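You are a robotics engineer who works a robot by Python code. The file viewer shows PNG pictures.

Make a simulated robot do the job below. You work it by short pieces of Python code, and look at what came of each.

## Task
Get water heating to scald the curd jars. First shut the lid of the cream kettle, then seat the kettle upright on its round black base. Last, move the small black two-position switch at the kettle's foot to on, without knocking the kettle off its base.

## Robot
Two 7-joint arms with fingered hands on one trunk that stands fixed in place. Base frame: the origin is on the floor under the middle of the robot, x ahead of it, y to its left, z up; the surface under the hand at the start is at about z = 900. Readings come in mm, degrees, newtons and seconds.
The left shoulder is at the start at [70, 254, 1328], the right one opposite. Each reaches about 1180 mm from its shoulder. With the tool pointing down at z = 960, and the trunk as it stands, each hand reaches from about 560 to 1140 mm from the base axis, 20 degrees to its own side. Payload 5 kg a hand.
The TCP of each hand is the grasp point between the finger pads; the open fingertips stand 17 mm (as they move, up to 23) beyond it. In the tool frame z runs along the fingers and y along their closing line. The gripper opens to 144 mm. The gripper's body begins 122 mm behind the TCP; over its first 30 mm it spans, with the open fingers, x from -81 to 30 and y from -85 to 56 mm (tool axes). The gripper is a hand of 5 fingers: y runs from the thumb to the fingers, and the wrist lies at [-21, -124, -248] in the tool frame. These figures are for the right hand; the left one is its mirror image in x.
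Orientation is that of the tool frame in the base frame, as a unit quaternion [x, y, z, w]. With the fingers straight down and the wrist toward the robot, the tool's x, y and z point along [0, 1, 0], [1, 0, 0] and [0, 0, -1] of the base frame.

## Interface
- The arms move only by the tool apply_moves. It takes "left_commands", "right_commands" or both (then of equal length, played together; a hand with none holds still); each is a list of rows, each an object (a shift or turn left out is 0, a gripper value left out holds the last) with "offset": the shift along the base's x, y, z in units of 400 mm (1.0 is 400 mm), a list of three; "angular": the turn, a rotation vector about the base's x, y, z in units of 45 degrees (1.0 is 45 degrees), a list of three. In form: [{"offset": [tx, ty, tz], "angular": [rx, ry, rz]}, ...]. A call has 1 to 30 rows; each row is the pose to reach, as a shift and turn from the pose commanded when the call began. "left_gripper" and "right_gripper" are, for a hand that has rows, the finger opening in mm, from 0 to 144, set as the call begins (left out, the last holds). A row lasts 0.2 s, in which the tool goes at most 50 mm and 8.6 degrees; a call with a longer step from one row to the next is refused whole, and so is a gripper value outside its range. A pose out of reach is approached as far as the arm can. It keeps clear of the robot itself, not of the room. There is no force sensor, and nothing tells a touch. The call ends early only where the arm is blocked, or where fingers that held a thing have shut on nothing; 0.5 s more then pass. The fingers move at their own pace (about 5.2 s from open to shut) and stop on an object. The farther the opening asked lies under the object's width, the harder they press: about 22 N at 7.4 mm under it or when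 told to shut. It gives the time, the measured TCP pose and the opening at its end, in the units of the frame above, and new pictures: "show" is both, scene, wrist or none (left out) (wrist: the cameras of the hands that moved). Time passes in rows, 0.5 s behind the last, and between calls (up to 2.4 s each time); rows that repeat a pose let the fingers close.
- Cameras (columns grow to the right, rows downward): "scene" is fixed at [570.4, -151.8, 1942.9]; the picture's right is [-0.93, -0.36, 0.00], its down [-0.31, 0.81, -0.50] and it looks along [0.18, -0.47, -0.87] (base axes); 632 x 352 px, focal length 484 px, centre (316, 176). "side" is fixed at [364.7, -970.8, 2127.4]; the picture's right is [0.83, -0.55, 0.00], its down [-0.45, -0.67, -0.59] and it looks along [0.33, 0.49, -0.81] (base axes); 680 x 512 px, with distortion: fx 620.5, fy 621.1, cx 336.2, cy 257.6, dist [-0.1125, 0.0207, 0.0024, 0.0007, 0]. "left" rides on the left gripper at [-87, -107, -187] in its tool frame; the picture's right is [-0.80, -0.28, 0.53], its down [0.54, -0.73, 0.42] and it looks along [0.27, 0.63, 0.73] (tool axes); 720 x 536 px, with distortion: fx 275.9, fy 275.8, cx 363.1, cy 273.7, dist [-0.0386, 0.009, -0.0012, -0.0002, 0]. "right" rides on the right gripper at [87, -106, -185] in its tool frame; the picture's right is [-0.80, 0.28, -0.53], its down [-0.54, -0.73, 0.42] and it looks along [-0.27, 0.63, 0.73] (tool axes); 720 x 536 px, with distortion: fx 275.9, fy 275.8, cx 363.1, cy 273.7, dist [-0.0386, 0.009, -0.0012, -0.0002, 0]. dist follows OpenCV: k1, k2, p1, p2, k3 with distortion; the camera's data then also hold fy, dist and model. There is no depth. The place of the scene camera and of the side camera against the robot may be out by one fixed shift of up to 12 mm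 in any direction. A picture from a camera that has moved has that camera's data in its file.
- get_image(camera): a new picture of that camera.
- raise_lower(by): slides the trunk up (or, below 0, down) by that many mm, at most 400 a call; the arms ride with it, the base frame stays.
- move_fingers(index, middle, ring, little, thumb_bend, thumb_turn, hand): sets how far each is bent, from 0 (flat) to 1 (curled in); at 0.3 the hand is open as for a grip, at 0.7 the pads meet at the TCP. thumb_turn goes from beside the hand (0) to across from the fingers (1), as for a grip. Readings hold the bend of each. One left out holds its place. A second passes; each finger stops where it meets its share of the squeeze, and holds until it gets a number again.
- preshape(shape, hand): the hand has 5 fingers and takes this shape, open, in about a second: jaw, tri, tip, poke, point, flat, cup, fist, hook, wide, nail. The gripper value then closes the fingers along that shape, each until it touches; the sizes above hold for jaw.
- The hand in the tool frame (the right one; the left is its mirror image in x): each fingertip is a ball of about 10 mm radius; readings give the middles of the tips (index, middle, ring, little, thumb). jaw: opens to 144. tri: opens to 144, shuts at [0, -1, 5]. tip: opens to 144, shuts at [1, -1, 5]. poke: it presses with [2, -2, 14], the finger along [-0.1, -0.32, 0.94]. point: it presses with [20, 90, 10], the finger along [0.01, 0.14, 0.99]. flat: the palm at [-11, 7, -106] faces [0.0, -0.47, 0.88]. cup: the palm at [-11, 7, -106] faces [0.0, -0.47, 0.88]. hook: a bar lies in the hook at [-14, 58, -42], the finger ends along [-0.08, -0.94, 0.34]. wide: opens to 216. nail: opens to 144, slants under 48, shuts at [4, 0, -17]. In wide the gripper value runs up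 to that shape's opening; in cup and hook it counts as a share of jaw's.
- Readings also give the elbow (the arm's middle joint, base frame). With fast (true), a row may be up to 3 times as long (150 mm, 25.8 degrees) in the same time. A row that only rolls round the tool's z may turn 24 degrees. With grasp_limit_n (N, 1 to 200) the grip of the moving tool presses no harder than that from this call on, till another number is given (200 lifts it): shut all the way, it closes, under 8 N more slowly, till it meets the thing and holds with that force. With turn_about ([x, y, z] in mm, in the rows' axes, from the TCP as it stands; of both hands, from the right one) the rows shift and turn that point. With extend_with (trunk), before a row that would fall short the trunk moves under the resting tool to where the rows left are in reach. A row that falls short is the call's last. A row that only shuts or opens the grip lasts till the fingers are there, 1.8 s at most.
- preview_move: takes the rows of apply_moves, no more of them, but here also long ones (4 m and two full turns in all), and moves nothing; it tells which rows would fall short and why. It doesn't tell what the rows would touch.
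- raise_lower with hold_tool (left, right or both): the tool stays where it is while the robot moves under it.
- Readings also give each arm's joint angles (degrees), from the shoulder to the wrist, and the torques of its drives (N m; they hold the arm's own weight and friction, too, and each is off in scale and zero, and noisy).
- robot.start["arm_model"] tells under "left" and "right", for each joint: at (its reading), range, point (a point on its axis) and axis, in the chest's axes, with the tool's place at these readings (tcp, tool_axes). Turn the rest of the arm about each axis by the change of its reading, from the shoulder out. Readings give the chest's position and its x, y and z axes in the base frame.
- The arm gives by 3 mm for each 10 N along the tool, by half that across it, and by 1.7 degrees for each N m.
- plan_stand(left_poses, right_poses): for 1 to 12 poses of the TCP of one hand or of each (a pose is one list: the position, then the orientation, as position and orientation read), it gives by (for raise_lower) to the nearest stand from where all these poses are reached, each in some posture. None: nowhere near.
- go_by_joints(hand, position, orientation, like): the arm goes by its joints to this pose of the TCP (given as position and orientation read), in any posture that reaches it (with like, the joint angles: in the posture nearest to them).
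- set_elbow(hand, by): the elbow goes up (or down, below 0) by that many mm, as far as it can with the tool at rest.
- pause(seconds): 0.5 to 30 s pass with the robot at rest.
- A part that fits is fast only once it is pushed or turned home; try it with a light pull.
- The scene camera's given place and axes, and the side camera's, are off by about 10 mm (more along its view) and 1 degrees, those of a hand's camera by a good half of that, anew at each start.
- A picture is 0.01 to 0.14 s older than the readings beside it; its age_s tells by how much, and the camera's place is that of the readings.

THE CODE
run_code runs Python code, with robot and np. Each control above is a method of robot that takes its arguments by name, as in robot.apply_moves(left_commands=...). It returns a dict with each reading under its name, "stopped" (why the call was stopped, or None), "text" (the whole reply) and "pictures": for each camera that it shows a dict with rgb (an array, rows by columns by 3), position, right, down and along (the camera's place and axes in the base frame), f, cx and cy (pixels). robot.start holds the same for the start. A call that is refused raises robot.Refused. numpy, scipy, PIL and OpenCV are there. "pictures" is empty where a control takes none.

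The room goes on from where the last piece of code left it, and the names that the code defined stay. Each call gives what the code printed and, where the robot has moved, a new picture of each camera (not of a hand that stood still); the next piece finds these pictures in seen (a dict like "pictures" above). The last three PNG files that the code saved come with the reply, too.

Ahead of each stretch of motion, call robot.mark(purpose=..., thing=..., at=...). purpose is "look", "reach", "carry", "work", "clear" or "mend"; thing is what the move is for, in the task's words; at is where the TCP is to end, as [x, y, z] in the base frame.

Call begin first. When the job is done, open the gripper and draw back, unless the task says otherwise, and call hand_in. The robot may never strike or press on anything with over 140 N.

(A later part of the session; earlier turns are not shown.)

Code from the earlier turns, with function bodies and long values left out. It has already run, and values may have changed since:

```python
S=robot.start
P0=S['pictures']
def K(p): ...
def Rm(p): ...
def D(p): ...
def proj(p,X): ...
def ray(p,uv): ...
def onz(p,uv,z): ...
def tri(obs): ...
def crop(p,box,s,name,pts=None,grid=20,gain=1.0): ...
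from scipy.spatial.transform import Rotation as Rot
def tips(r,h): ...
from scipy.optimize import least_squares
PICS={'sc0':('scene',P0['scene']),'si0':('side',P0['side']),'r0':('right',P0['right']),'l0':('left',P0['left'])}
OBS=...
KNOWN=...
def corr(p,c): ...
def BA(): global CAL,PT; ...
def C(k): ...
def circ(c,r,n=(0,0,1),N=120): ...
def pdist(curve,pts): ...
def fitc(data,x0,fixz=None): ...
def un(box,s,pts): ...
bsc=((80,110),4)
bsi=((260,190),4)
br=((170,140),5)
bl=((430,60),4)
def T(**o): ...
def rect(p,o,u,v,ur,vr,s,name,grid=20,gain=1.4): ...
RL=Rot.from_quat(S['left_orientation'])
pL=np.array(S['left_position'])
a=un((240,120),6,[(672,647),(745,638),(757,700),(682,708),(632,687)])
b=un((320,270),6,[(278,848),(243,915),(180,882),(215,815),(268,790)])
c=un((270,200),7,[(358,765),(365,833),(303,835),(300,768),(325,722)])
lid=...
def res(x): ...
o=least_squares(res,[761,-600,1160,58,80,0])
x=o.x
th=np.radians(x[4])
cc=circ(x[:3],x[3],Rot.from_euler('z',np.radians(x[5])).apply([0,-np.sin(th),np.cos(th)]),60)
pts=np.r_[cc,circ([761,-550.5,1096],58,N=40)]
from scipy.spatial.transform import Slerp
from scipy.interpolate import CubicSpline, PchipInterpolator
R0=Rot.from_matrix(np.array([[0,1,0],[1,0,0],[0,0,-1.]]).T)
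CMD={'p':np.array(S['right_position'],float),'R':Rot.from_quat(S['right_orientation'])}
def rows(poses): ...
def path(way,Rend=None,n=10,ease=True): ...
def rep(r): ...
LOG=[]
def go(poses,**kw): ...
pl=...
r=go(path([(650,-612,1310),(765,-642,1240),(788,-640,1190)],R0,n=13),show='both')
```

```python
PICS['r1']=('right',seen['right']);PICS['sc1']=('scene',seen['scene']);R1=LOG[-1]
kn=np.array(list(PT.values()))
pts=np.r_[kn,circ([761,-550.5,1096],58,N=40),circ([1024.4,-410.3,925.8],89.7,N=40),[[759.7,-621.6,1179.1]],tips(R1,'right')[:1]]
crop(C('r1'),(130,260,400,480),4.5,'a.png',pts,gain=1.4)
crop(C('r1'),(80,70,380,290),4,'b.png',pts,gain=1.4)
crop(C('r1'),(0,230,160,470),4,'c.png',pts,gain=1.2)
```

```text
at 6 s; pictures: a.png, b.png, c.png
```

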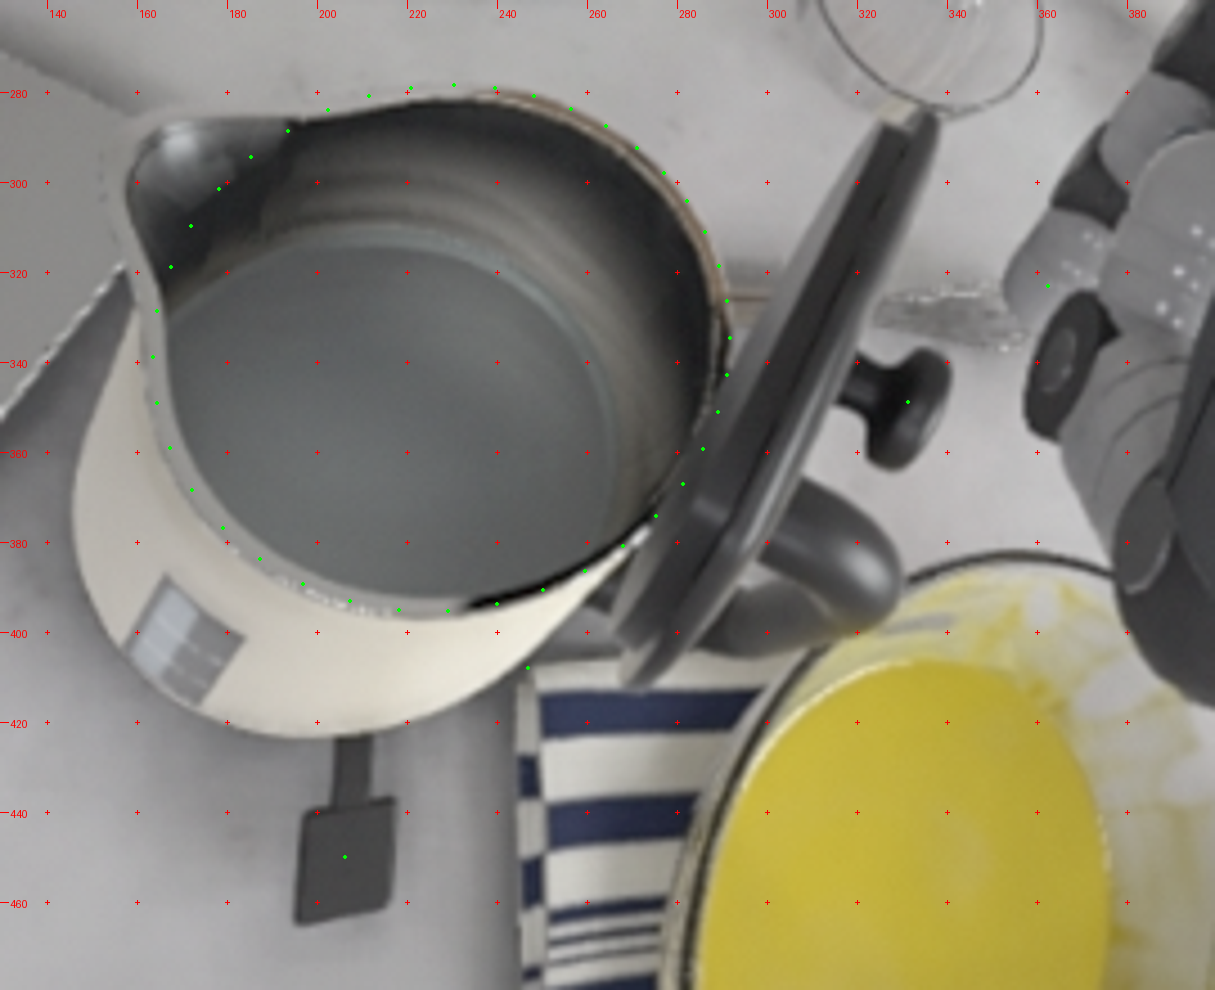

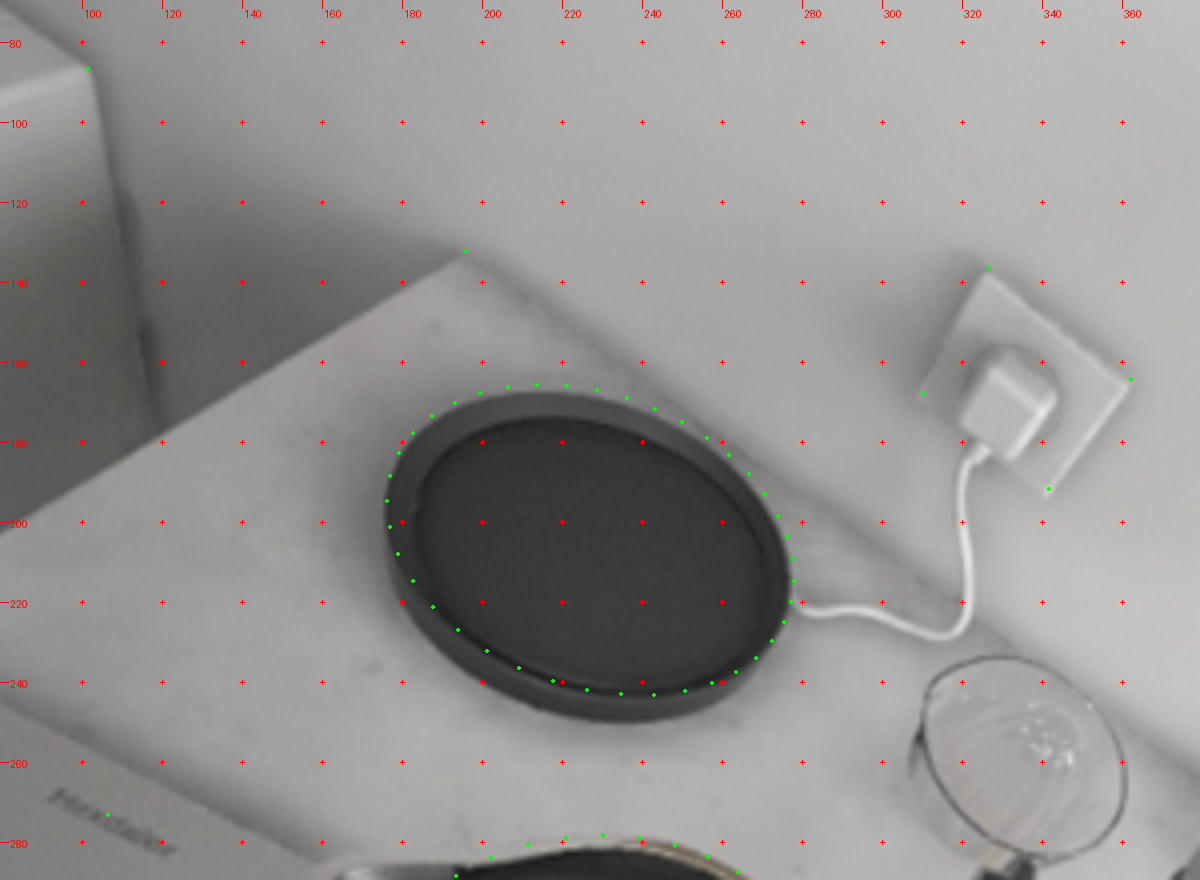

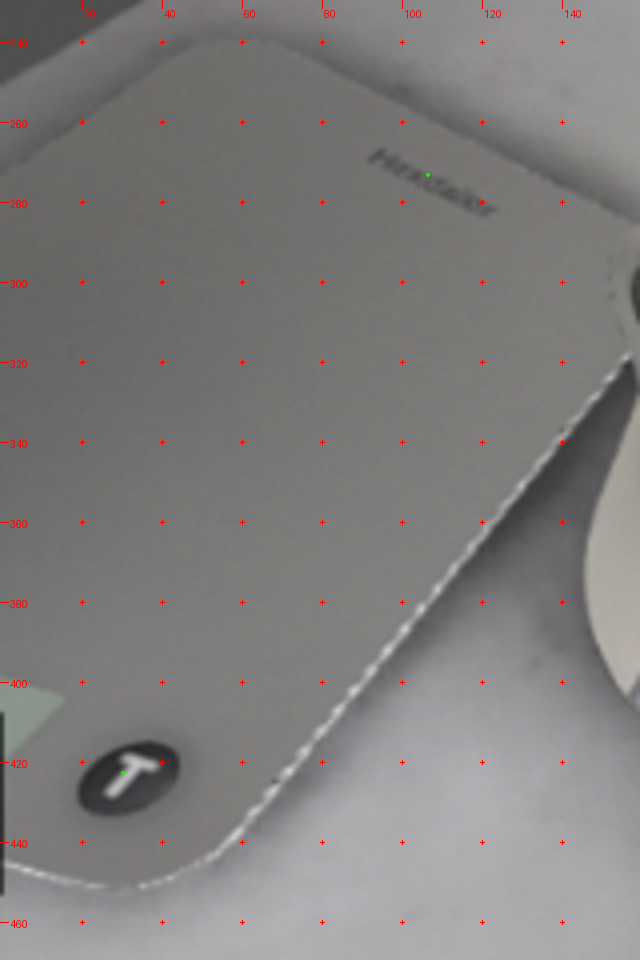

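```python
for n,uv in {'T':(31.4,424),'logo':(107.5,275.5),'cfar':(195.5,133.5),'frB':(102,86.5),'sTL':(326,137.7),'sTR':(361.7,165.5),'sBR':(341,193.3),'sBL':(308.8,168.7),'pad':(206,450.5),'towel':(245,407)}.items(): OBS[n]['r1']=uv
a=un((240,120),6,[(672,647),(745,638),(757,700),(682,708)])
b=un((320,270),6,[(278,848),(243,915),(180,882),(215,815)])
c=un((270,200),7,[(358,765),(365,833),(303,835),(300,768)])
d=[(217.2,436.8),(216,460.5),(194.7,465),(196.8,440)]
for i in range(4): OBS['sw%d'%i]={'sc0':a[i],'si0':b[i],'r0':c[i],'r1':d[i]}
OBS['knob']={'sc0':(321.3,151.5),'si0':(413.2,337.3),'r1':(331.3,350.5)}
KNOWN.append(('r1',tips(R1,'right')[0],(362.5,323),1.5))
BA();print()
br1=((80,70),4);bk1=((130,260),4.5)
DB={'sc0':un(*bsc,[(230,610),(250,535),(300,475),(360,442),(420,433),(490,455),(540,510),(552,570),(260,700)]),
 'si0':un(*bsi,[(548,310),(570,250),(620,210),(690,196),(770,215),(830,265),(850,325),(710,442)]),
 'l0':un(*bl,[(200,575),(230,510),(300,458),(390,439),(470,455),(510,510)]),
 'r0':un(*br,[(565,250),(595,190),(660,170),(740,190),(800,245),(826,315)]),
 'r1':un(*br1,[(385,505),(410,440),(470,402),(540,391),(620,403),(700,440),(765,505),(791,580),(640,697)])}
print('base top',fitc(DB,[1024,-410,925,89]))
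DF={'sc0':un(*bsc,[(254,610),(275,535),(330,478),(410,455),(490,480),(535,560),(290,695)]),
 'si0':un(*bsi,[(600,245),(690,216),(770,236),(820,285),(568,310)]),
 'l0':un(*bl,[(220,580),(250,515),(310,472),(385,457),(460,475),(491,525)]),'r1':un(*br1,[(413,515),(440,455),(490,425),(555,416),(630,430),(710,472),(760,530)])}
print('base inner',fitc(DF,[1024,-410,920,79]))
DR={'sc0':un(*bsc,[(797,380),(812,325),(860,285),(920,272),(985,290),(1030,345),(1036,400),(1000,455)]),
 'si0':un(*bsi,[(385,560),(395,615),(440,658),(500,676),(540,470),(585,497)]),
 'l0':un(*bl,[(900,395),(970,345),(1060,314),(1150,301)]),'r0':un(*br,[(850,433),(915,465),(962,530),(970,590),(910,642),(840,622),(790,570)]),
 'r1':un(*bk1,[(480,90),(570,108),(650,155),(710,235),(729,320),(430,619),(330,607),(240,562),(175,485),(150,400)])}
print('rim',fitc(DR,[761,-550,1096,58]))
DFoot={'sc0':un(*bsc,[(805,595),(850,642),(920,661),(990,643),(1040,595)]),
 'si0':un(*bsi,[(360,800),(400,843),(450,866),(500,870),(555,857)]),
 'l0':un(*bl,[(750,750),(800,802),(880,840),(980,855),(1080,843),(1150,815)]),'r0':un(*br,[(577,680),(595,745),(650,800),(710,823)])}
print('foot',fitc(DFoot,[761,-550,904,76],PT['y1'][2]+1))
print('lid top corners',T(si0=(386,333),r1=(296,383),sc0=(337,161.5)),T(si0=(424,309),r1=(338,288),sc0=(296,147)))
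print(tips(R1,'right')[0])
```

```text
scene [-8.65 -4.23 13.37 -0.47  0.64 -0.39]
side [-4.39  7.01 -4.46  0.31 -0.34 -0.31]
right [ -0.84   1.59 -15.88  -0.23   0.26   0.17]
left [ 0.13 -1.8   6.44  0.99  0.   -0.14]
T [ 626.9 -427.6  921.6] [('sc0', (-0.1, 0.1)), ('si0', (-0.0, 0.0)), ('r0', (0.0, 0.2)), ('l0', (0.1, -0.1)), ('r1', (-0.0, -0.1))]
cfar [1141.6 -251.8  902.8] [('sc0', (0.6, 0.3)), ('si0', (0.2, -0.1)), ('r0', (0.7, -0.5)), ('l0', (-0.0, 0.1)), ('r1', (0.0, -0.2))]
cnear [ 302.6 -250.   903. ] [('si0', (-0.3, -0.1)), ('r0', (0.1, 0.0))]
logo [ 798.9 -362.9  921. ] [('sc0', (-0.2, -0.1)), ('si0', (0.1, 0.2)), ('r0', (0.0, 0.5)), ('l0', (0.2, 0.0)), ('r1', (-0.2, -0.3))]
sTL [1142.  -489.6 1089.7] [('sc0', (0.5, 0.1)), ('si0', (0.2, -0.2)), ('r0', (-0.4, 0.2)), ('l0', (-0.4, -0.2)), ('r1', (0.1, 0.0))]
sTR [1140.3 -570.1 1091.9] [('sc0', (-0.1, -0.2)), ('si0', (-0.1, 0.2)), ('r0', (-0.1, -0.3)), ('l0', (0.1, 0.1)), ('r1', (0.0, 0.0))]
sBR [1137.1 -570.4 1013.8] [('si0', (-0.2, 0.2)), ('r0', (-0.2, -0.0)), ('l0', (0.1, 0.5)), ('r1', (0.7, -0.3))]
sBL [1141.9 -489.9 1009.5] [('sc0', (-0.0, -0.2)), ('r0', (-0.6, -0.4)), ('l0', (0.3, 0.3)), ('r1', (0.4, -0.1))]
pad [ 662.8 -602.7  925.3] [('sc0', (0.1, 0.2)), ('si0', (0.1, -0.2)), ('r0', (-0.0, 0.1)), ('r1', (0.1, 0.0))]
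g [ 623.1 -382.1  922.2] [('sc0', (-0.2, 0.2)), ('si0', (0.1, 0.0)), ('r0', (-0.1, -0.1)), ('l0', (0.2, -0.0))]
mwFT [ 739.5  -13.9 1141.4] [('si0', (0.2, -0.3)), ('r0', (-0.4, 0.1)), ('l0', (0.3, -0.3))]
mwBT [1087.1  -14.1 1142.3] [('si0', (0.0, 0.0)), ('r0', (-0.0, -0.0))]
mwFB [706.2 -13.9 876.4] [('si0', (0.0, 0.2)), ('r0', (0.2, -0.2)), ('l0', (-0.1, 0.3))]
frB [1139.4  -46.9  855.5] [('si0', (-0.2, -0.1)), ('r0', (0.6, 0.1)), ('l0', (-0.8, -0.6)), ('r1', (-0.4, 0.6))]
frF [634.7 -43.  853.1] [('si0', (0.1, 0.1)), ('r0', (-0.3, -0.1)), ('l0', (0.1, -0.3))]
y1 [ 431.4 -377.5  903. ] [('si0', (-0.1, -0.1)), ('r0', (0.1, 0.0))]
y2 [ 475.3 -409.   903.4] [('si0', (0.3, 0.3)), ('r0', (0.5, 0.3)), ('sc0', (-0.1, 1.1))]
mit1 [ 326.9 -598.4  907.5] [('sc0', (-0.0, -0.1)), ('r0', (-0.1, 0.0))]
mit2 [ 296.7 -712.   915.1] [('sc0', (-0.1, -0.4)), ('r0', (-0.4, 0.0))]
sieve [  465.3 -1018.3  1002.5] [('sc0', (0.1, -0.2)), ('r0', (-0.2, -0.1))]
butter [  664.  -1367.1   914.2] [('sc0', (-0.1, 0.1)), ('r0', (0.2, 0.1))]
towel [ 729.3 -624.8  903. ] [('si0', (-0.1, -0.1)), ('r0', (-1.1, -0.4)), ('r1', (0.6, 0.3))]
sw0 [ 681.  -606.7  924.8] [('sc0', (-0.1, 0.2)), ('si0', (0.0, -0.4)), ('r0', (0.2, 0.6)), ('r1', (0.1, 0.0))]
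sw1 [ 657.  -620.1  925.8] [('sc0', (-0.4, -0.1)), ('si0', (0.1, -0.3)), ('r0', (0.1, 0.6)), ('r1', (-0.1, 0.1))]
sw2 [ 645.  -598.9  924.8] [('sc0', (-0.3, -0.5)), ('si0', (-0.3, 0.3)), ('r0', (0.2, 0.1)), ('r1', (-0.3, -0.2))]
sw3 [ 669.3 -585.6  924. ] [('sc0', (0.1, -0.1)), ('si0', (-0.1, 0.2)), ('r0', (-0.0, -0.3)), ('r1', (-0.0, -0.1))]
knob [ 758.5 -622.  1178.2] [('sc0', (0.1, -0.4)), ('si0', (0.2, -0.0)), ('r1', (-0.2, 0.0))]
sc0 [ 1.2 -0.1]; sc0 [-0.2  0.7]; si0 [0.4 0.4]; si0 [-1.  -0.2]; si0 [-0.6  0.4]; si0 [-0.3  0.1]; r0 [1.5 1.3]; r0 [-0.2  0.2]; r0 [-0. -0.]; r0 [ 0.3 -3.8]; l0 [-1.  -0.4]; l0 [0.2 0.5]; l0 [-0.   0.9]; l0 [-0.3 -2. ]; r1 [0.1 0. ]; 
base top (array([1020.9, -410.1,  924.8,   89.3]), np.float64(0.43))
base inner (array([1020.8, -411. ,  919.5,   78.8]), np.float64(0.44))
rim (array([ 758.9, -549.9, 1095.9,   58.8]), np.float64(0.66))
foot (array([ 758.7, -549.4,  904. ,   76.5]), np.float64(0.64))
lid top corners (array([ 717.5, -598.3, 1200.2]), [(1.1, -0.2), (-2.4, -1.4), (1.1, -0.1)]) (array([ 797.9, -598.2, 1203.8]), [(0.3, -0.1), (0.2, -0.4), (0.4, 0.3)])
[ 790.8 -636.1 1188.5]
at 6 s; pictures: none, as the robot has not moved
```

```python
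def lidp(th,r=86,h=15):
    t=np.radians(th);return np.array([785,-608+r*np.cos(t)-h*np.sin(t)-3.5,1099+r*np.sin(t)+h*np.cos(t)+2])
ths=[94,87,81,74,66,58,50,42,34,26,19,13,8,4,1.5,0]
robot.mark(purpose='work',thing='lid of the cream kettle',at=lidp(0).tolist())
r=go([(lidp(t),R0) for t in ths],show='both')
print(tips(r,'right')[0])
```

```text
stopped: None t 9.2
  position [782.6, -523.7, 1117.8]
  orientation [0.707, 0.707, 0.0, -0.002]
  gripper_width 0.0
  bend [0.72, 0.93, 0.95, 0.96, 1.0, 1.0]
  fingertips [[3.1, 4.8, 2.6], [-13.4, -5.2, -66.7], [-35.9, -10.4, -78.9], [-52.8, -11.9, -87.9], [9.2, -5.5, -57.8]]
  joint angles [-33.1, 132.2, 8.4, 96.8, 107.2, -23.8, 27.4]
  joint torques [42.45, 22.93, 17.48, -12.7, -0.5, 1.6, -0.05]
  elbow [272.9, -597.8, 1577.9]
  cmd [ 785.  -525.5 1116. ] chest [7.5, -2.4, 1327.2]
[ 787.39263821 -520.59263821 1115.19521177]
at 9 s; pictures: scene, right, side
```

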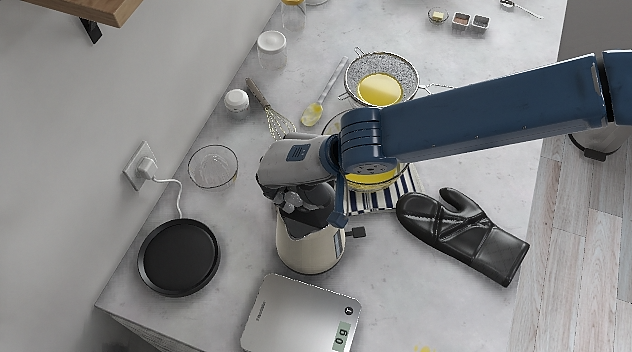

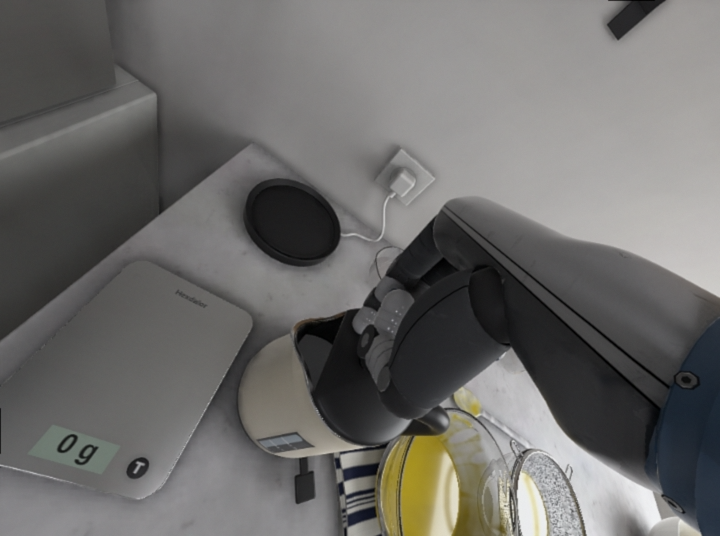

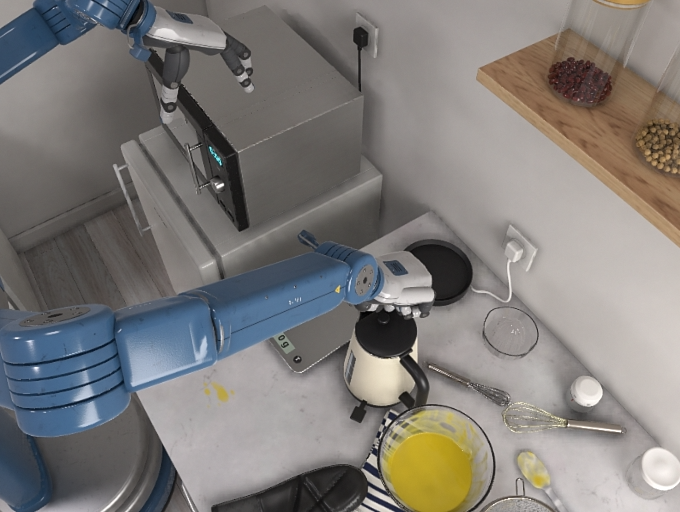

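```python
PICS['r2']=('right',seen['right']);PICS['sc2']=('scene',seen['scene']);PICS['si2']=('side',seen['side'])
g=robot.get_image(camera='left');PICS['l2']=('left',g['pictures']['left'])
crop(C('r2'),(230,290,460,510),5,'a.png',None,gain=1.8)
crop(C('l2'),(600,100,720,280),6,'b.png',None,gain=1.8)
crop(C('si2'),(330,280,450,430),7,'c.png',None,gain=1.8)
```

```text
at 9 s; pictures: a.png, b.png, c.png
```

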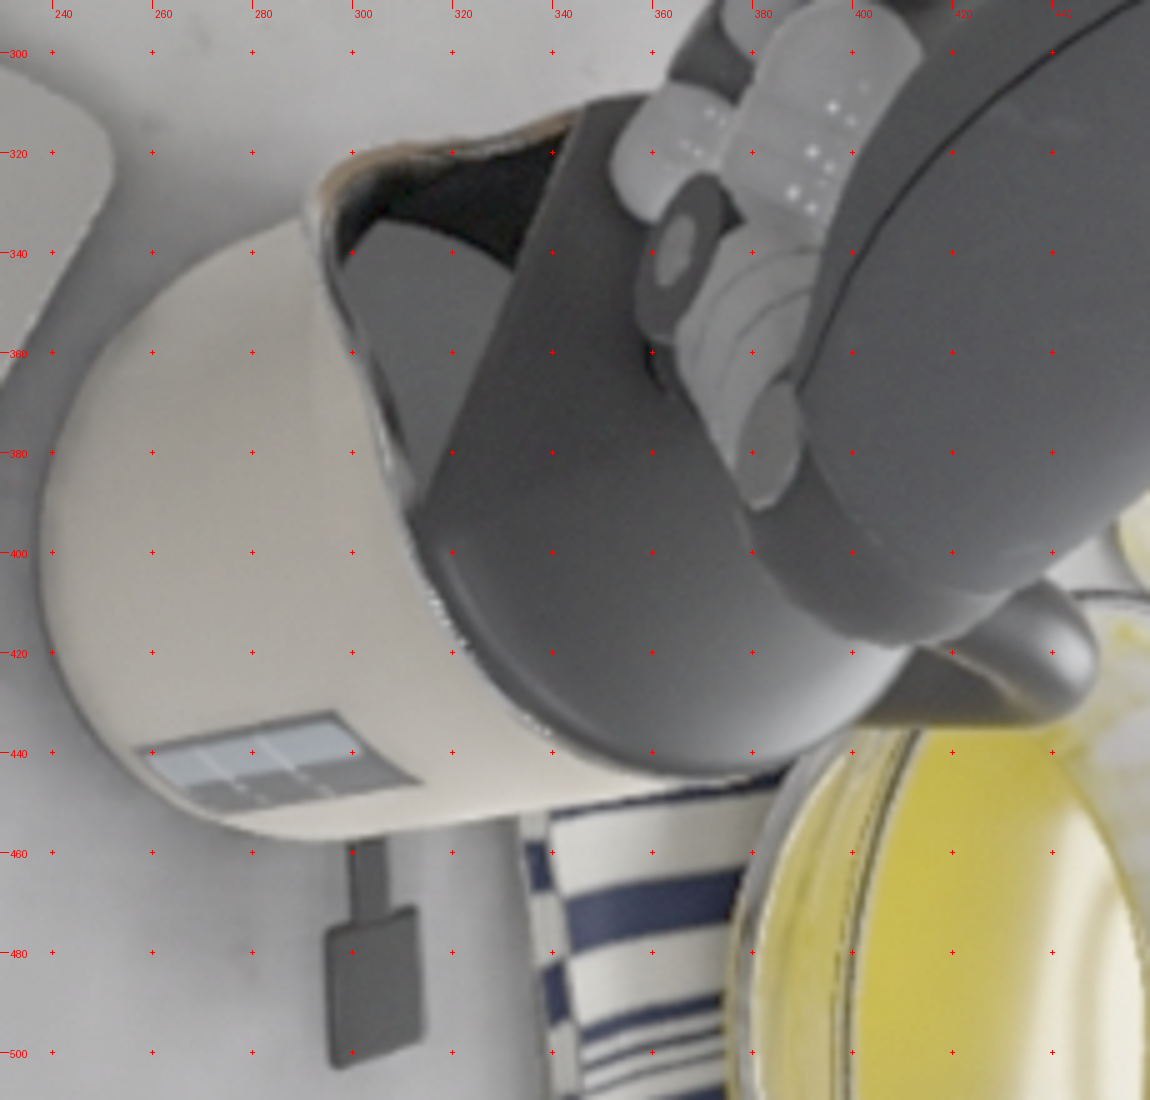

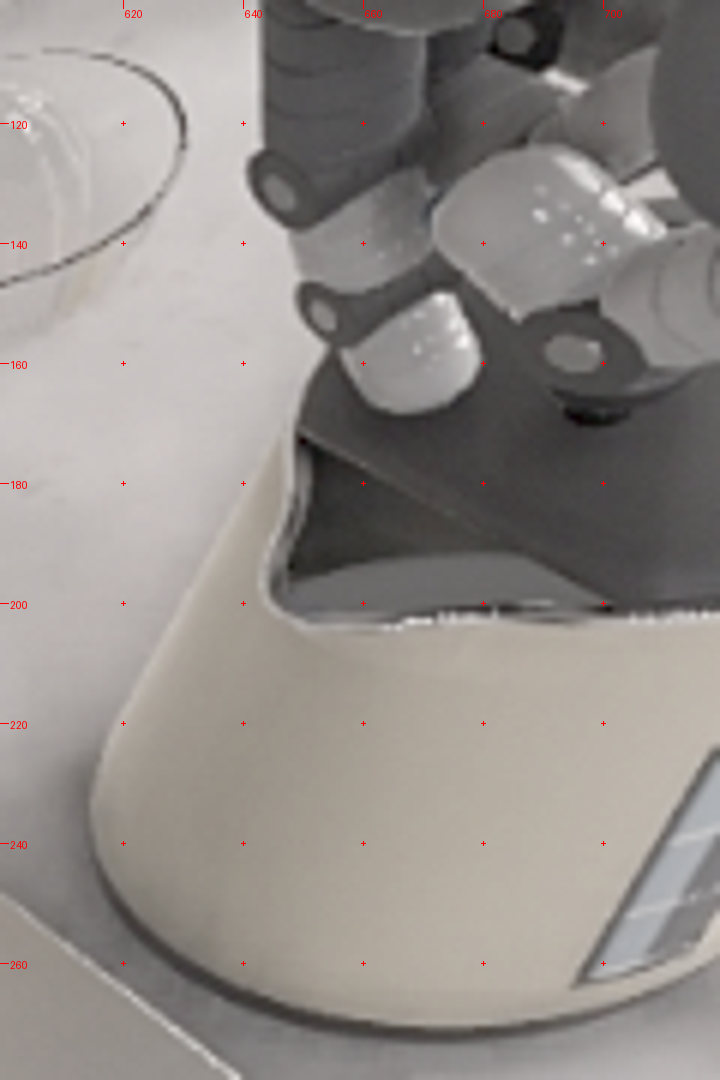

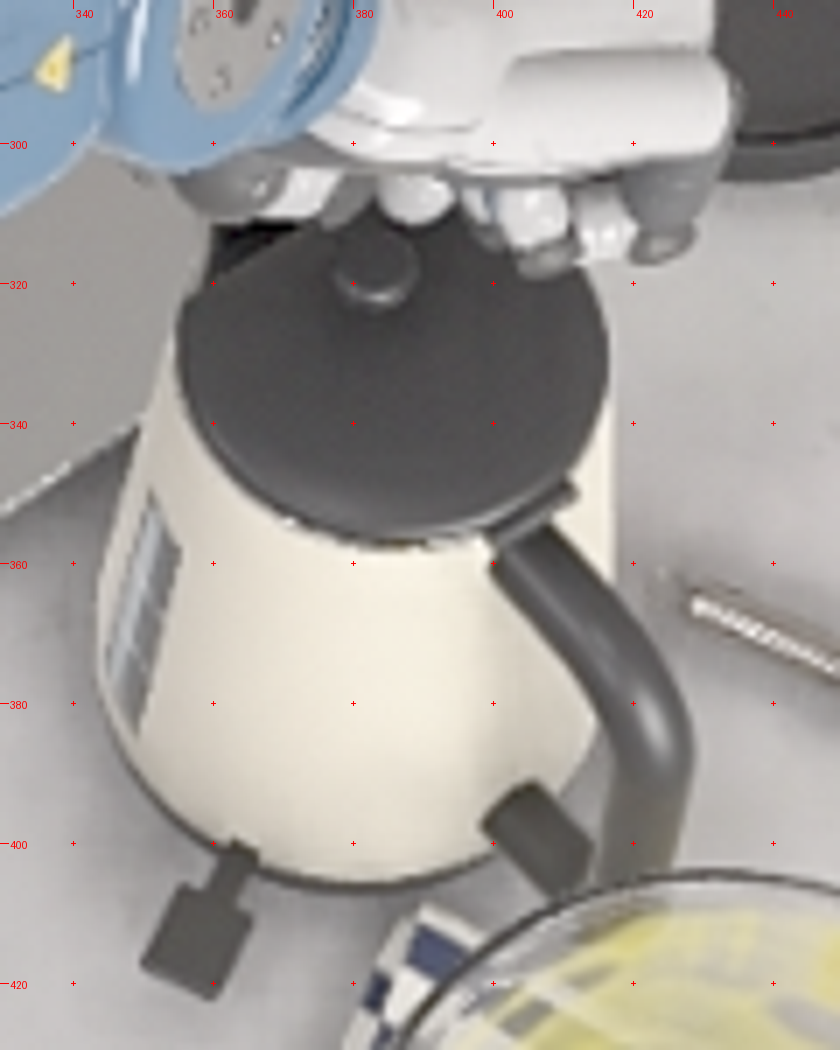

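```python
print(T(r2=(347,310.5),l2=(649.5,171.5)),T(r2=(313,393),l2=(702,200.5),si2=(356.5,322)))
robot.mark(purpose='work',thing='lid of the cream kettle',at=[785,-525.5,1111])
r=go([((785,-525.5,1113.5),R0),((785,-525.5,1111),R0)],show='wrist')
PICS['r3']=('right',r['pictures']['right'])
crop(C('r3'),(230,290,460,510),5,'a.png',None,gain=1.8)
```

```text
(array([ 802. , -509.8, 1094.1]), [(-1.0, 0.8), (-0.2, -0.8)]) (array([ 721.2, -506.5, 1099.9]), [(-1.2, -1.5), (0.8, -0.9), (-0.3, 0.5)])
stopped: None t 10.0
  position [784.9, -522.4, 1115.6]
  orientation [0.707, 0.707, 0.002, 0.0]
  gripper_width 0.0
  bend [0.72, 0.93, 0.95, 0.96, 1.0, 1.0]
  fingertips [[3.6, 4.5, 0.5], [-13.4, -5.2, -66.7], [-35.9, -10.4, -78.9], [-52.8, -11.9, -87.9], [9.2, -5.5, -57.8]]
  joint angles [-33.5, 132.4, 8.4, 96.7, 106.9, -23.2, 27.8]
  joint torques [37.11, 21.7, 14.69, -11.09, -0.23, 1.01, -0.09]
  elbow [275.4, -597.3, 1572.5]
  cmd [ 785.  -525.5 1111. ] chest [6.8, -3.0, 1326.9]
at 10 s; pictures: scene, side, a.png
```

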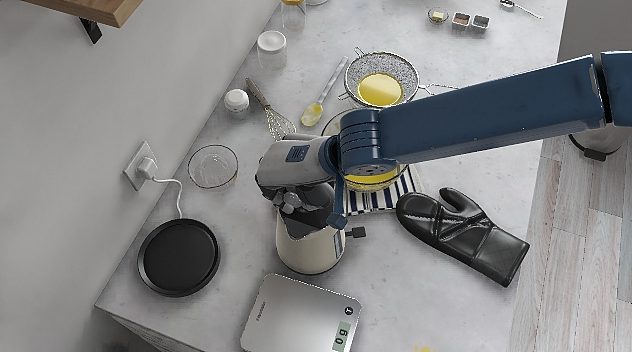

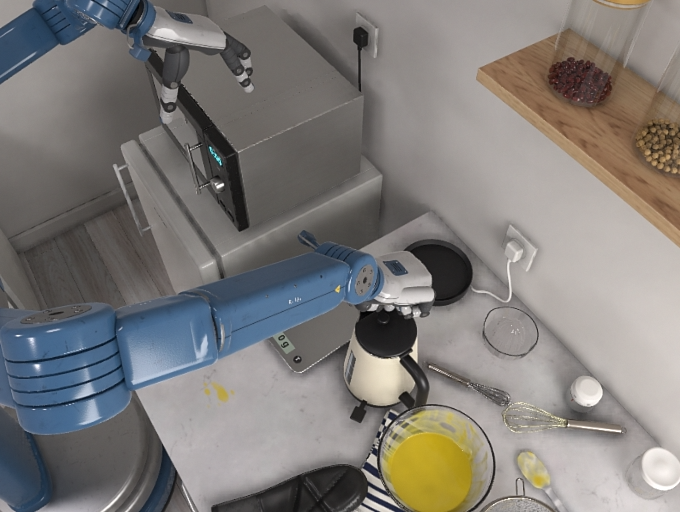

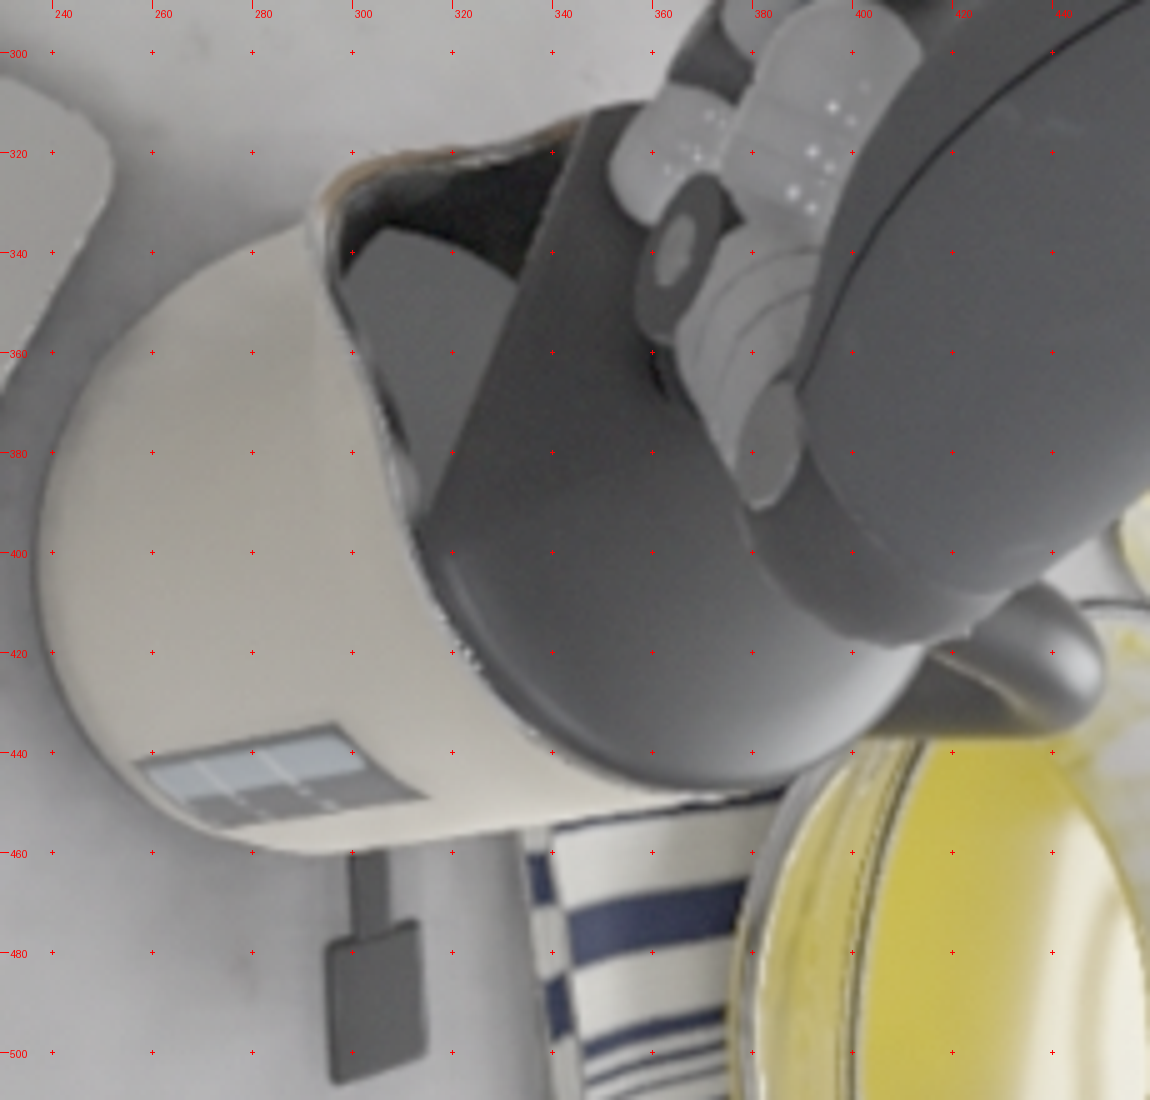

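```python
def ontool(k,uv,h,xt):
    R=Rot.from_quat(S[h+'_orientation']);p=np.array(S[h+'_position']);c=C(k)
    o=R.inv().apply(c['position']-p);d=R.inv().apply(ray(c,np.array(uv,float)));return (o+d*(xt-o[0])/d[0]).round(1)
print('L mid PIP',ontool('si0',(245.5,53.7),'left',3),'DIP',ontool('si0',(248.5,71),'left',5))
print('R mid PIP',ontool('sc0',(473.5,143.5),'right',-3),'DIP',ontool('sc0',(464,160.5),'right',-5))
print('R idx PIP',ontool('sc0',(490.5,170),'right',23),'DIP',ontool('sc0',(474,179.7),'right',20))
print('R ring PIP',ontool('si0',(272,320),'right',-51),'little PIP',ontool('si0',(261.5,340.5),'right',-74),'DIP',ontool('si0',(270,343.5),'right',-72))
print('R ring DIP',ontool('r0',(424.5,267),'right',-29),'L ring DIP',ontool('l0',(298,264),'left',29))
def RS(yaw,pitch=0):
    return Rot.from_euler('z',yaw,degrees=True)*Rot.from_euler('y',pitch,degrees=True)*Rot.from_matrix(np.array([[0,0,1],[0,-1,0],[1,0,0.]]).T)
for yaw in (0,):
  for pit in (0,15):
    R=RS(yaw,pit)
    pl=path([(760,-528,1165),(640,-540,1160),(620,-550,1060)],R,n=18)+[((745,-550,1036),R),((780,-520,1090),R),((1008,-410,1090),RS(yaw+15,pit)),((1008,-410,1051),RS(yaw+15,pit))]
    print(yaw,pit,robot.preview_move(right_commands=rows(pl))['text'])
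print('water',fitc({'r1':un(*bk1,[(200,290),(280,240),(370,224),(470,245),(560,310),(610,400),(615,490)]),'sc0':un(*bsc,[(845,420),(890,392),(940,387),(1000,408)])},[759,-550,1000,62]))
```

```text
L mid PIP [  3.   90.2 -60.5] DIP [  5.   92.6 -19.6]
R mid PIP [ -3.   89.7 -58.7] DIP [ -5.   91.1 -14.9]
R idx PIP [ 23.   61.4 -51.1] DIP [ 20.   72.8 -15.4]
R ring PIP [-51.   80.  -61.2] little PIP [-74.   51.9 -70.1] DIP [-72.   63.2 -47.3]
R ring DIP [-29.   82.6 -28. ] L ring DIP [ 29.   83.2 -27.6]
0 0 every row is in reach
right fingertips at the last pose, as now bent (base frame): [[1009.0, -412.0, 1056.0], [941.0, -420.0, 1040.0], [928.0, -419.0, 1017.0], [918.0, -419.0, 1000.0], [949.0, -418.0, 1062.0]]
0 15 every row is in reach
right fingertips at the last pose, as now bent (base frame): [[1009.0, -411.0, 1056.0], [939.0, -421.0, 1058.0], [921.0, -420.0, 1039.0], [908.0, -422.0, 1025.0], [953.0, -417.0, 1077.0]]
water (array([ 757.7, -546.3,  939.5,   76. ]), np.float64(0.67))
at 10 s; pictures: scene, side
```

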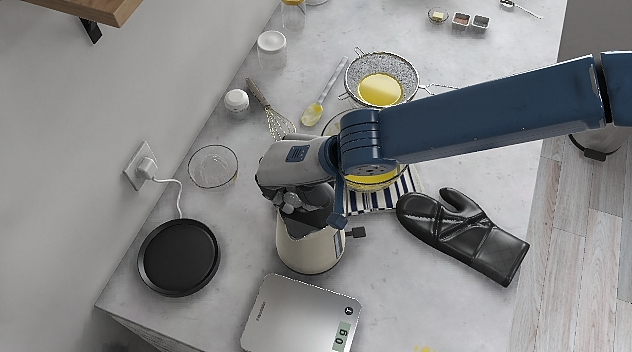

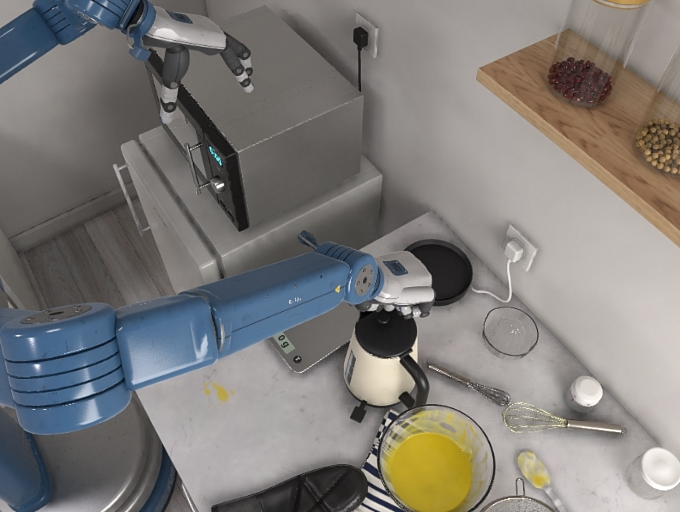

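```python
def seg(P,r,n=6):
    P=np.array(P,float);out=[]
    for a,b in zip(P[:-1],P[1:]): out+=[np.r_[a+(b-a)*t,r] for t in np.linspace(0,1,n)]
    return out
HAND={'idx':seg([(14,35,-95),(11,61,-52),(10,73,-18),(9,82,5)],10.5),'mid':seg([(-12,45,-92),(-15,90,-60),(-16,92,-18),(-16,82,6)],10.5),
'ring':seg([(-38,40,-95),(-39,80,-61),(-39,83,-28),(-39,83,0)],10.5),'lit':seg([(-64,25,-105),(-62,52,-70),(-61,63,-47),(-61,80,-26)],10.5),
'th':seg([(0,-60,-74),(0,-74,-27),(0,-83,3)],11.5),'thb':seg([(5,-45,-135),(0,-60,-74)],20),
'palm':seg([(10,30,-112),(10,-55,-165)],22)+seg([(-60,20,-115),(-55,-55,-165)],22)+seg([(-25,30,-112),(-25,-55,-165)],22),'wrist':seg([(-21,-85,-200),(-21,-124,-248)],55),'cam':seg([(87,-106,-185),(87,-115,-200)],25)}
KC=np.array([758.8,-549.7,903.])
def clear(p,R,kc=KC,kyaw=0):
    out={}
    Rk=Rot.from_euler('z',kyaw,degrees=True)
    H=np.array(seg([(0,-60,178),(0,-105,178),(0,-120,162),(0,-124,60),(0,-108,41),(0,-74,41)],10.5,14))
    bowl=circ([710,-780,1010],106,N=200)
    for n,v in HAND.items():
        v=np.array(v);Xw=p+R.apply(v[:,:3]);X=Rk.inv().apply(Xw-kc);rr=np.hypot(X[:,0],X[:,1])
        rb=58.8+0.095*(193-np.clip(X[:,2],0,202));a=rr-rb;b=X[:,2]-202
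        d=np.where((a>0)&(b>0),np.hypot(a,b),np.maximum(a,b))-v[:,3]
        out[n+'-body']=d.min()
        out[n+'-knob']=(np.linalg.norm(X-[0,17,218],axis=1)-12-v[:,3]).min()
        out[n+'-spout']=(np.linalg.norm(X-[0,62,182],axis=1)-20-v[:,3]).min()
        out[n+'-handle']=(np.linalg.norm(X[:,None]-H[None,:,:3],axis=2)-10.5-v[:,3:4]).min()
        out[n+'-bowl']=(np.linalg.norm(Xw[:,None]-bowl[None],axis=2)-3-v[:,3:4]).min()
        out[n+'-top']=(Xw[:,2]-v[:,3]-925).min()
    return [(k,round(float(x),1)) for k,x in sorted(out.items(),key=lambda a:a[1])[:5]]
RG=RS(5,10);ax=np.array([np.cos(np.radians(5)),np.sin(np.radians(5)),0]);lat=np.array([-ax[1],ax[0],0])
G=np.array([758.8,-549.7,1038])-3*ax-1*lat
PRE=G-100*ax+[0,0,5]
sv=dict(CMD);CMD['p']=np.array([765,-528,1172.])
PP=path([(690,-540,1165),(640,-555,1105),PRE],RG,n=20)
for p,R in PP: print(p.round(0),clear(p,R)[:3])
for s in (80,60,40,20,10,0): print(s,clear(G-s*ax+[0,0,s/20],RG))
CMD.update(sv)
```

```text
[ 759. -529. 1172.] [('th-body', 56.5), ('mid-body', 56.5), ('idx-body', 60.0)]
[ 752. -530. 1172.] [('mid-body', 55.6), ('th-body', 57.7), ('idx-body', 59.4)]
[ 742. -531. 1171.] [('mid-body', 55.7), ('ring-body', 59.8), ('idx-body', 60.0)]
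[ 732. -532. 1171.] [('mid-knob', 55.9), ('idx-knob', 56.7), ('mid-body', 57.1)]
[ 720. -534. 1170.] [('mid-knob', 51.7), ('idx-knob', 51.8), ('mid-body', 58.3)]
[ 709. -536. 1168.] [('idx-knob', 49.0), ('mid-knob', 50.1), ('ring-body', 57.8)]
[ 697. -538. 1166.] [('idx-knob', 49.1), ('mid-knob', 51.7), ('ring-body', 55.5)]
[ 686. -541. 1164.] [('ring-body', 52.3), ('idx-knob', 52.4), ('mid-knob', 56.4)]
[ 674. -544. 1157.] [('ring-body', 47.4), ('mid-body', 50.8), ('idx-knob', 56.3)]
[ 662. -547. 1147.] [('mid-body', 41.9), ('ring-body', 44.1), ('idx-body', 56.1)]
[ 651. -550. 1134.] [('mid-body', 37.1), ('idx-body', 45.4), ('ring-body', 46.6)]
[ 644. -553. 1120.] [('mid-body', 39.0), ('idx-body', 39.5), ('ring-body', 54.4)]
[ 640. -555. 1108.] [('idx-body', 39.0), ('mid-body', 45.2), ('ring-body', 62.1)]
[ 640. -556. 1096.] [('idx-body', 41.7), ('mid-body', 50.9), ('lit-bowl', 60.7)]
[ 641. -557. 1085.] [('idx-body', 47.1), ('lit-bowl', 49.1), ('ring-bowl', 52.6)]
[ 643. -558. 1074.] [('lit-bowl', 41.4), ('ring-bowl', 41.5), ('idx-body', 51.1)]
[ 646. -559. 1064.] [('ring-bowl', 33.4), ('lit-bowl', 38.5), ('mid-bowl', 46.9)]
[ 650. -559. 1055.] [('ring-bowl', 28.8), ('mid-bowl', 38.4), ('lit-bowl', 39.3)]
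[ 653. -560. 1048.] [('ring-bowl', 27.4), ('mid-bowl', 32.2), ('lit-bowl', 42.3)]
[ 656. -560. 1043.] [('ring-bowl', 27.9), ('mid-bowl', 28.4), ('idx-bowl', 43.0)]
80 [('mid-bowl', 22.8), ('ring-bowl', 23.8), ('lit-bowl', 38.9), ('th-body', 39.1), ('mid-body', 39.2)]
60 [('mid-bowl', 19.2), ('ring-bowl', 22.4), ('th-body', 26.1), ('mid-body', 26.2), ('idx-body', 26.6)]
40 [('th-body', 15.6), ('mid-body', 15.9), ('idx-body', 16.8), ('mid-bowl', 18.0), ('ring-body', 19.4)]
20 [('th-body', 8.6), ('mid-body', 9.0), ('idx-body', 9.5), ('ring-body', 10.8), ('idx-handle', 14.2)]
10 [('th-body', 5.8), ('idx-body', 5.9), ('mid-body', 7.2), ('ring-body', 7.9), ('idx-handle', 12.6)]
0 [('idx-body', 2.6), ('th-body', 3.0), ('ring-body', 6.1), ('mid-body', 6.6), ('lit-body', 7.7)]
at 10 s; pictures: none, as the robot has not moved
```

```python
robot.mark(purpose='clear',thing='lid of the cream kettle',at=[765,-528,1172])
r=go(path([(782,-526,1140),(765,-528,1172)],R0,n=4))
robot.mark(purpose='reach',thing='cream kettle',at=G.round(1).tolist())
r=robot.preshape(shape='jaw',hand='right')
PP=path([(690,-540,1165),(640,-555,1105),PRE],RG,n=20)
print(robot.preview_move(right_commands=rows(PP))['text'])
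r=go(PP,right_gripper=144,show='both')
```

```text
stopped: None t 11.4
  position [764.8, -525.8, 1173.4]
  orientation [0.707, 0.707, 0.001, -0.001]
  gripper_width 0.0
  bend [0.71, 0.93, 0.95, 0.96, 1.0, 1.0]
  fingertips [[2.5, 5.9, 2.3], [-13.4, -5.2, -66.7], [-35.9, -10.4, -78.9], [-52.8, -11.9, -87.9], [9.2, -5.5, -57.8]]
  joint angles [-25.8, 130.4, 8.1, 98.7, 109.3, -29.6, 24.5]
  joint torques [38.76, 25.51, 18.85, -13.81, -0.41, 1.56, -0.04]
  elbow [233.4, -607.2, 1590.1]
  cmd [ 765. -528. 1172.] chest [6.9, -4.1, 1329.6]
every row is in reach
right fingertips at the last pose, as now bent (base frame): [[665.0, -640.0, 1049.0], [664.0, -639.0, 1029.0], [656.0, -640.0, 1007.0], [626.0, -640.0, 990.0], [651.0, -475.0, 1045.0]]
stopped: None t 18.3
  position [656.1, -558.1, 1044.7]
  orientation [0.765, 0.035, 0.643, -0.03]
  gripper_width 136.3
  bend [0.31, 0.3, 0.3, 0.3, 0.32, 0.97]
  fingertips [[8.2, 81.8, 4.2], [-16.1, 82.3, 4.9], [-39.4, 81.9, 0.6], [-62.0, 80.5, -26.9], [0.2, -82.9, 3.2]]
  joint angles [-10.8, 11.6, 23.3, 128.0, -12.2, -43.3, 109.4]
  joint torques [14.78, 14.32, 5.84, 19.03, -1.61, 2.5, -0.36]
  elbow [17.8, -361.4, 878.2]
  cmd [ 656.3 -559.7 1043. ] chest [5.4, -1.8, 1326.9]
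at 19 s; pictures: scene, right, side
```

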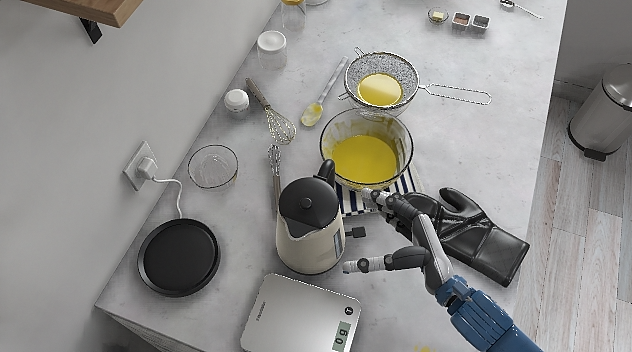

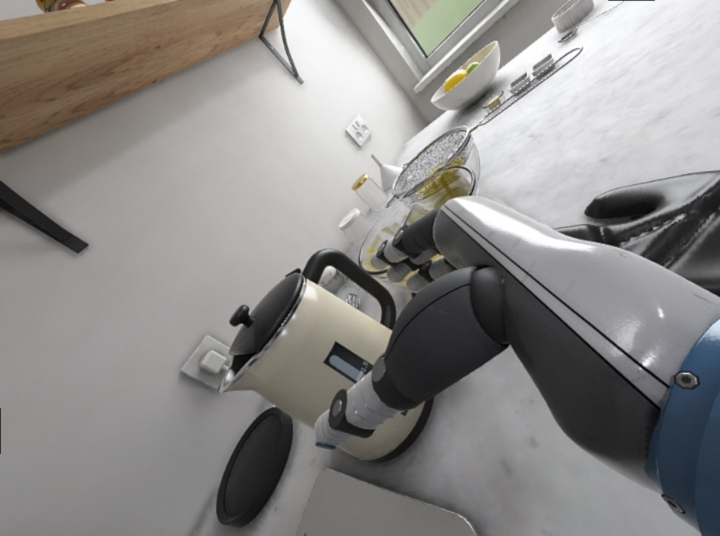

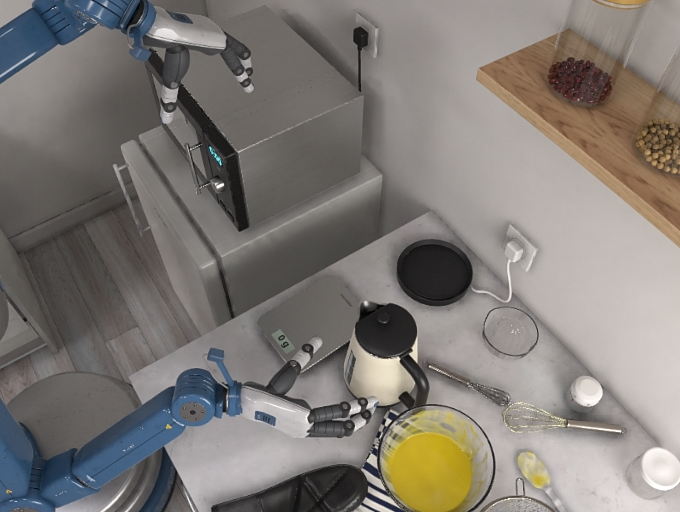

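```python
R4=LOG[-1]
PICS['r4']=('right',seen['right']);PICS['sc4']=('scene',seen['scene']);PICS['si4']=('side',seen['side'])
def kmodel(kc,yaw=0):
    Rk=Rot.from_euler('z',yaw,degrees=True)
    L=np.r_[circ([0,0,193],58.8,N=36),circ([0,0,1],76,N=36),np.array(seg([(0,-60,178),(0,-105,178),(0,-120,162),(0,-124,60),(0,-108,41),(0,-74,41)],10.5,4))[:,:3],np.array([PT['sw%d'%i] for i in range(4)])-KC]
    return kc+Rk.apply(L)
pts=np.r_[kmodel(KC),tips(R4,'right'),circ([1020.9,-410.1,924.8],89.3,N=40),np.array([PT[n] for n in('sTL','sTR','sBL','sBR','logo','sieve','butter')])]
crop(C('r4'),(170,230,450,536),4,'a.png',pts,gain=1.4)
crop(C('sc4'),(260,140,460,300),6,'b.png',pts,gain=1.3)
crop(C('si4'),(250,280,450,450),6,'c.png',pts,gain=1.3)
```

```text
at 19 s; pictures: a.png, b.png, c.png
```

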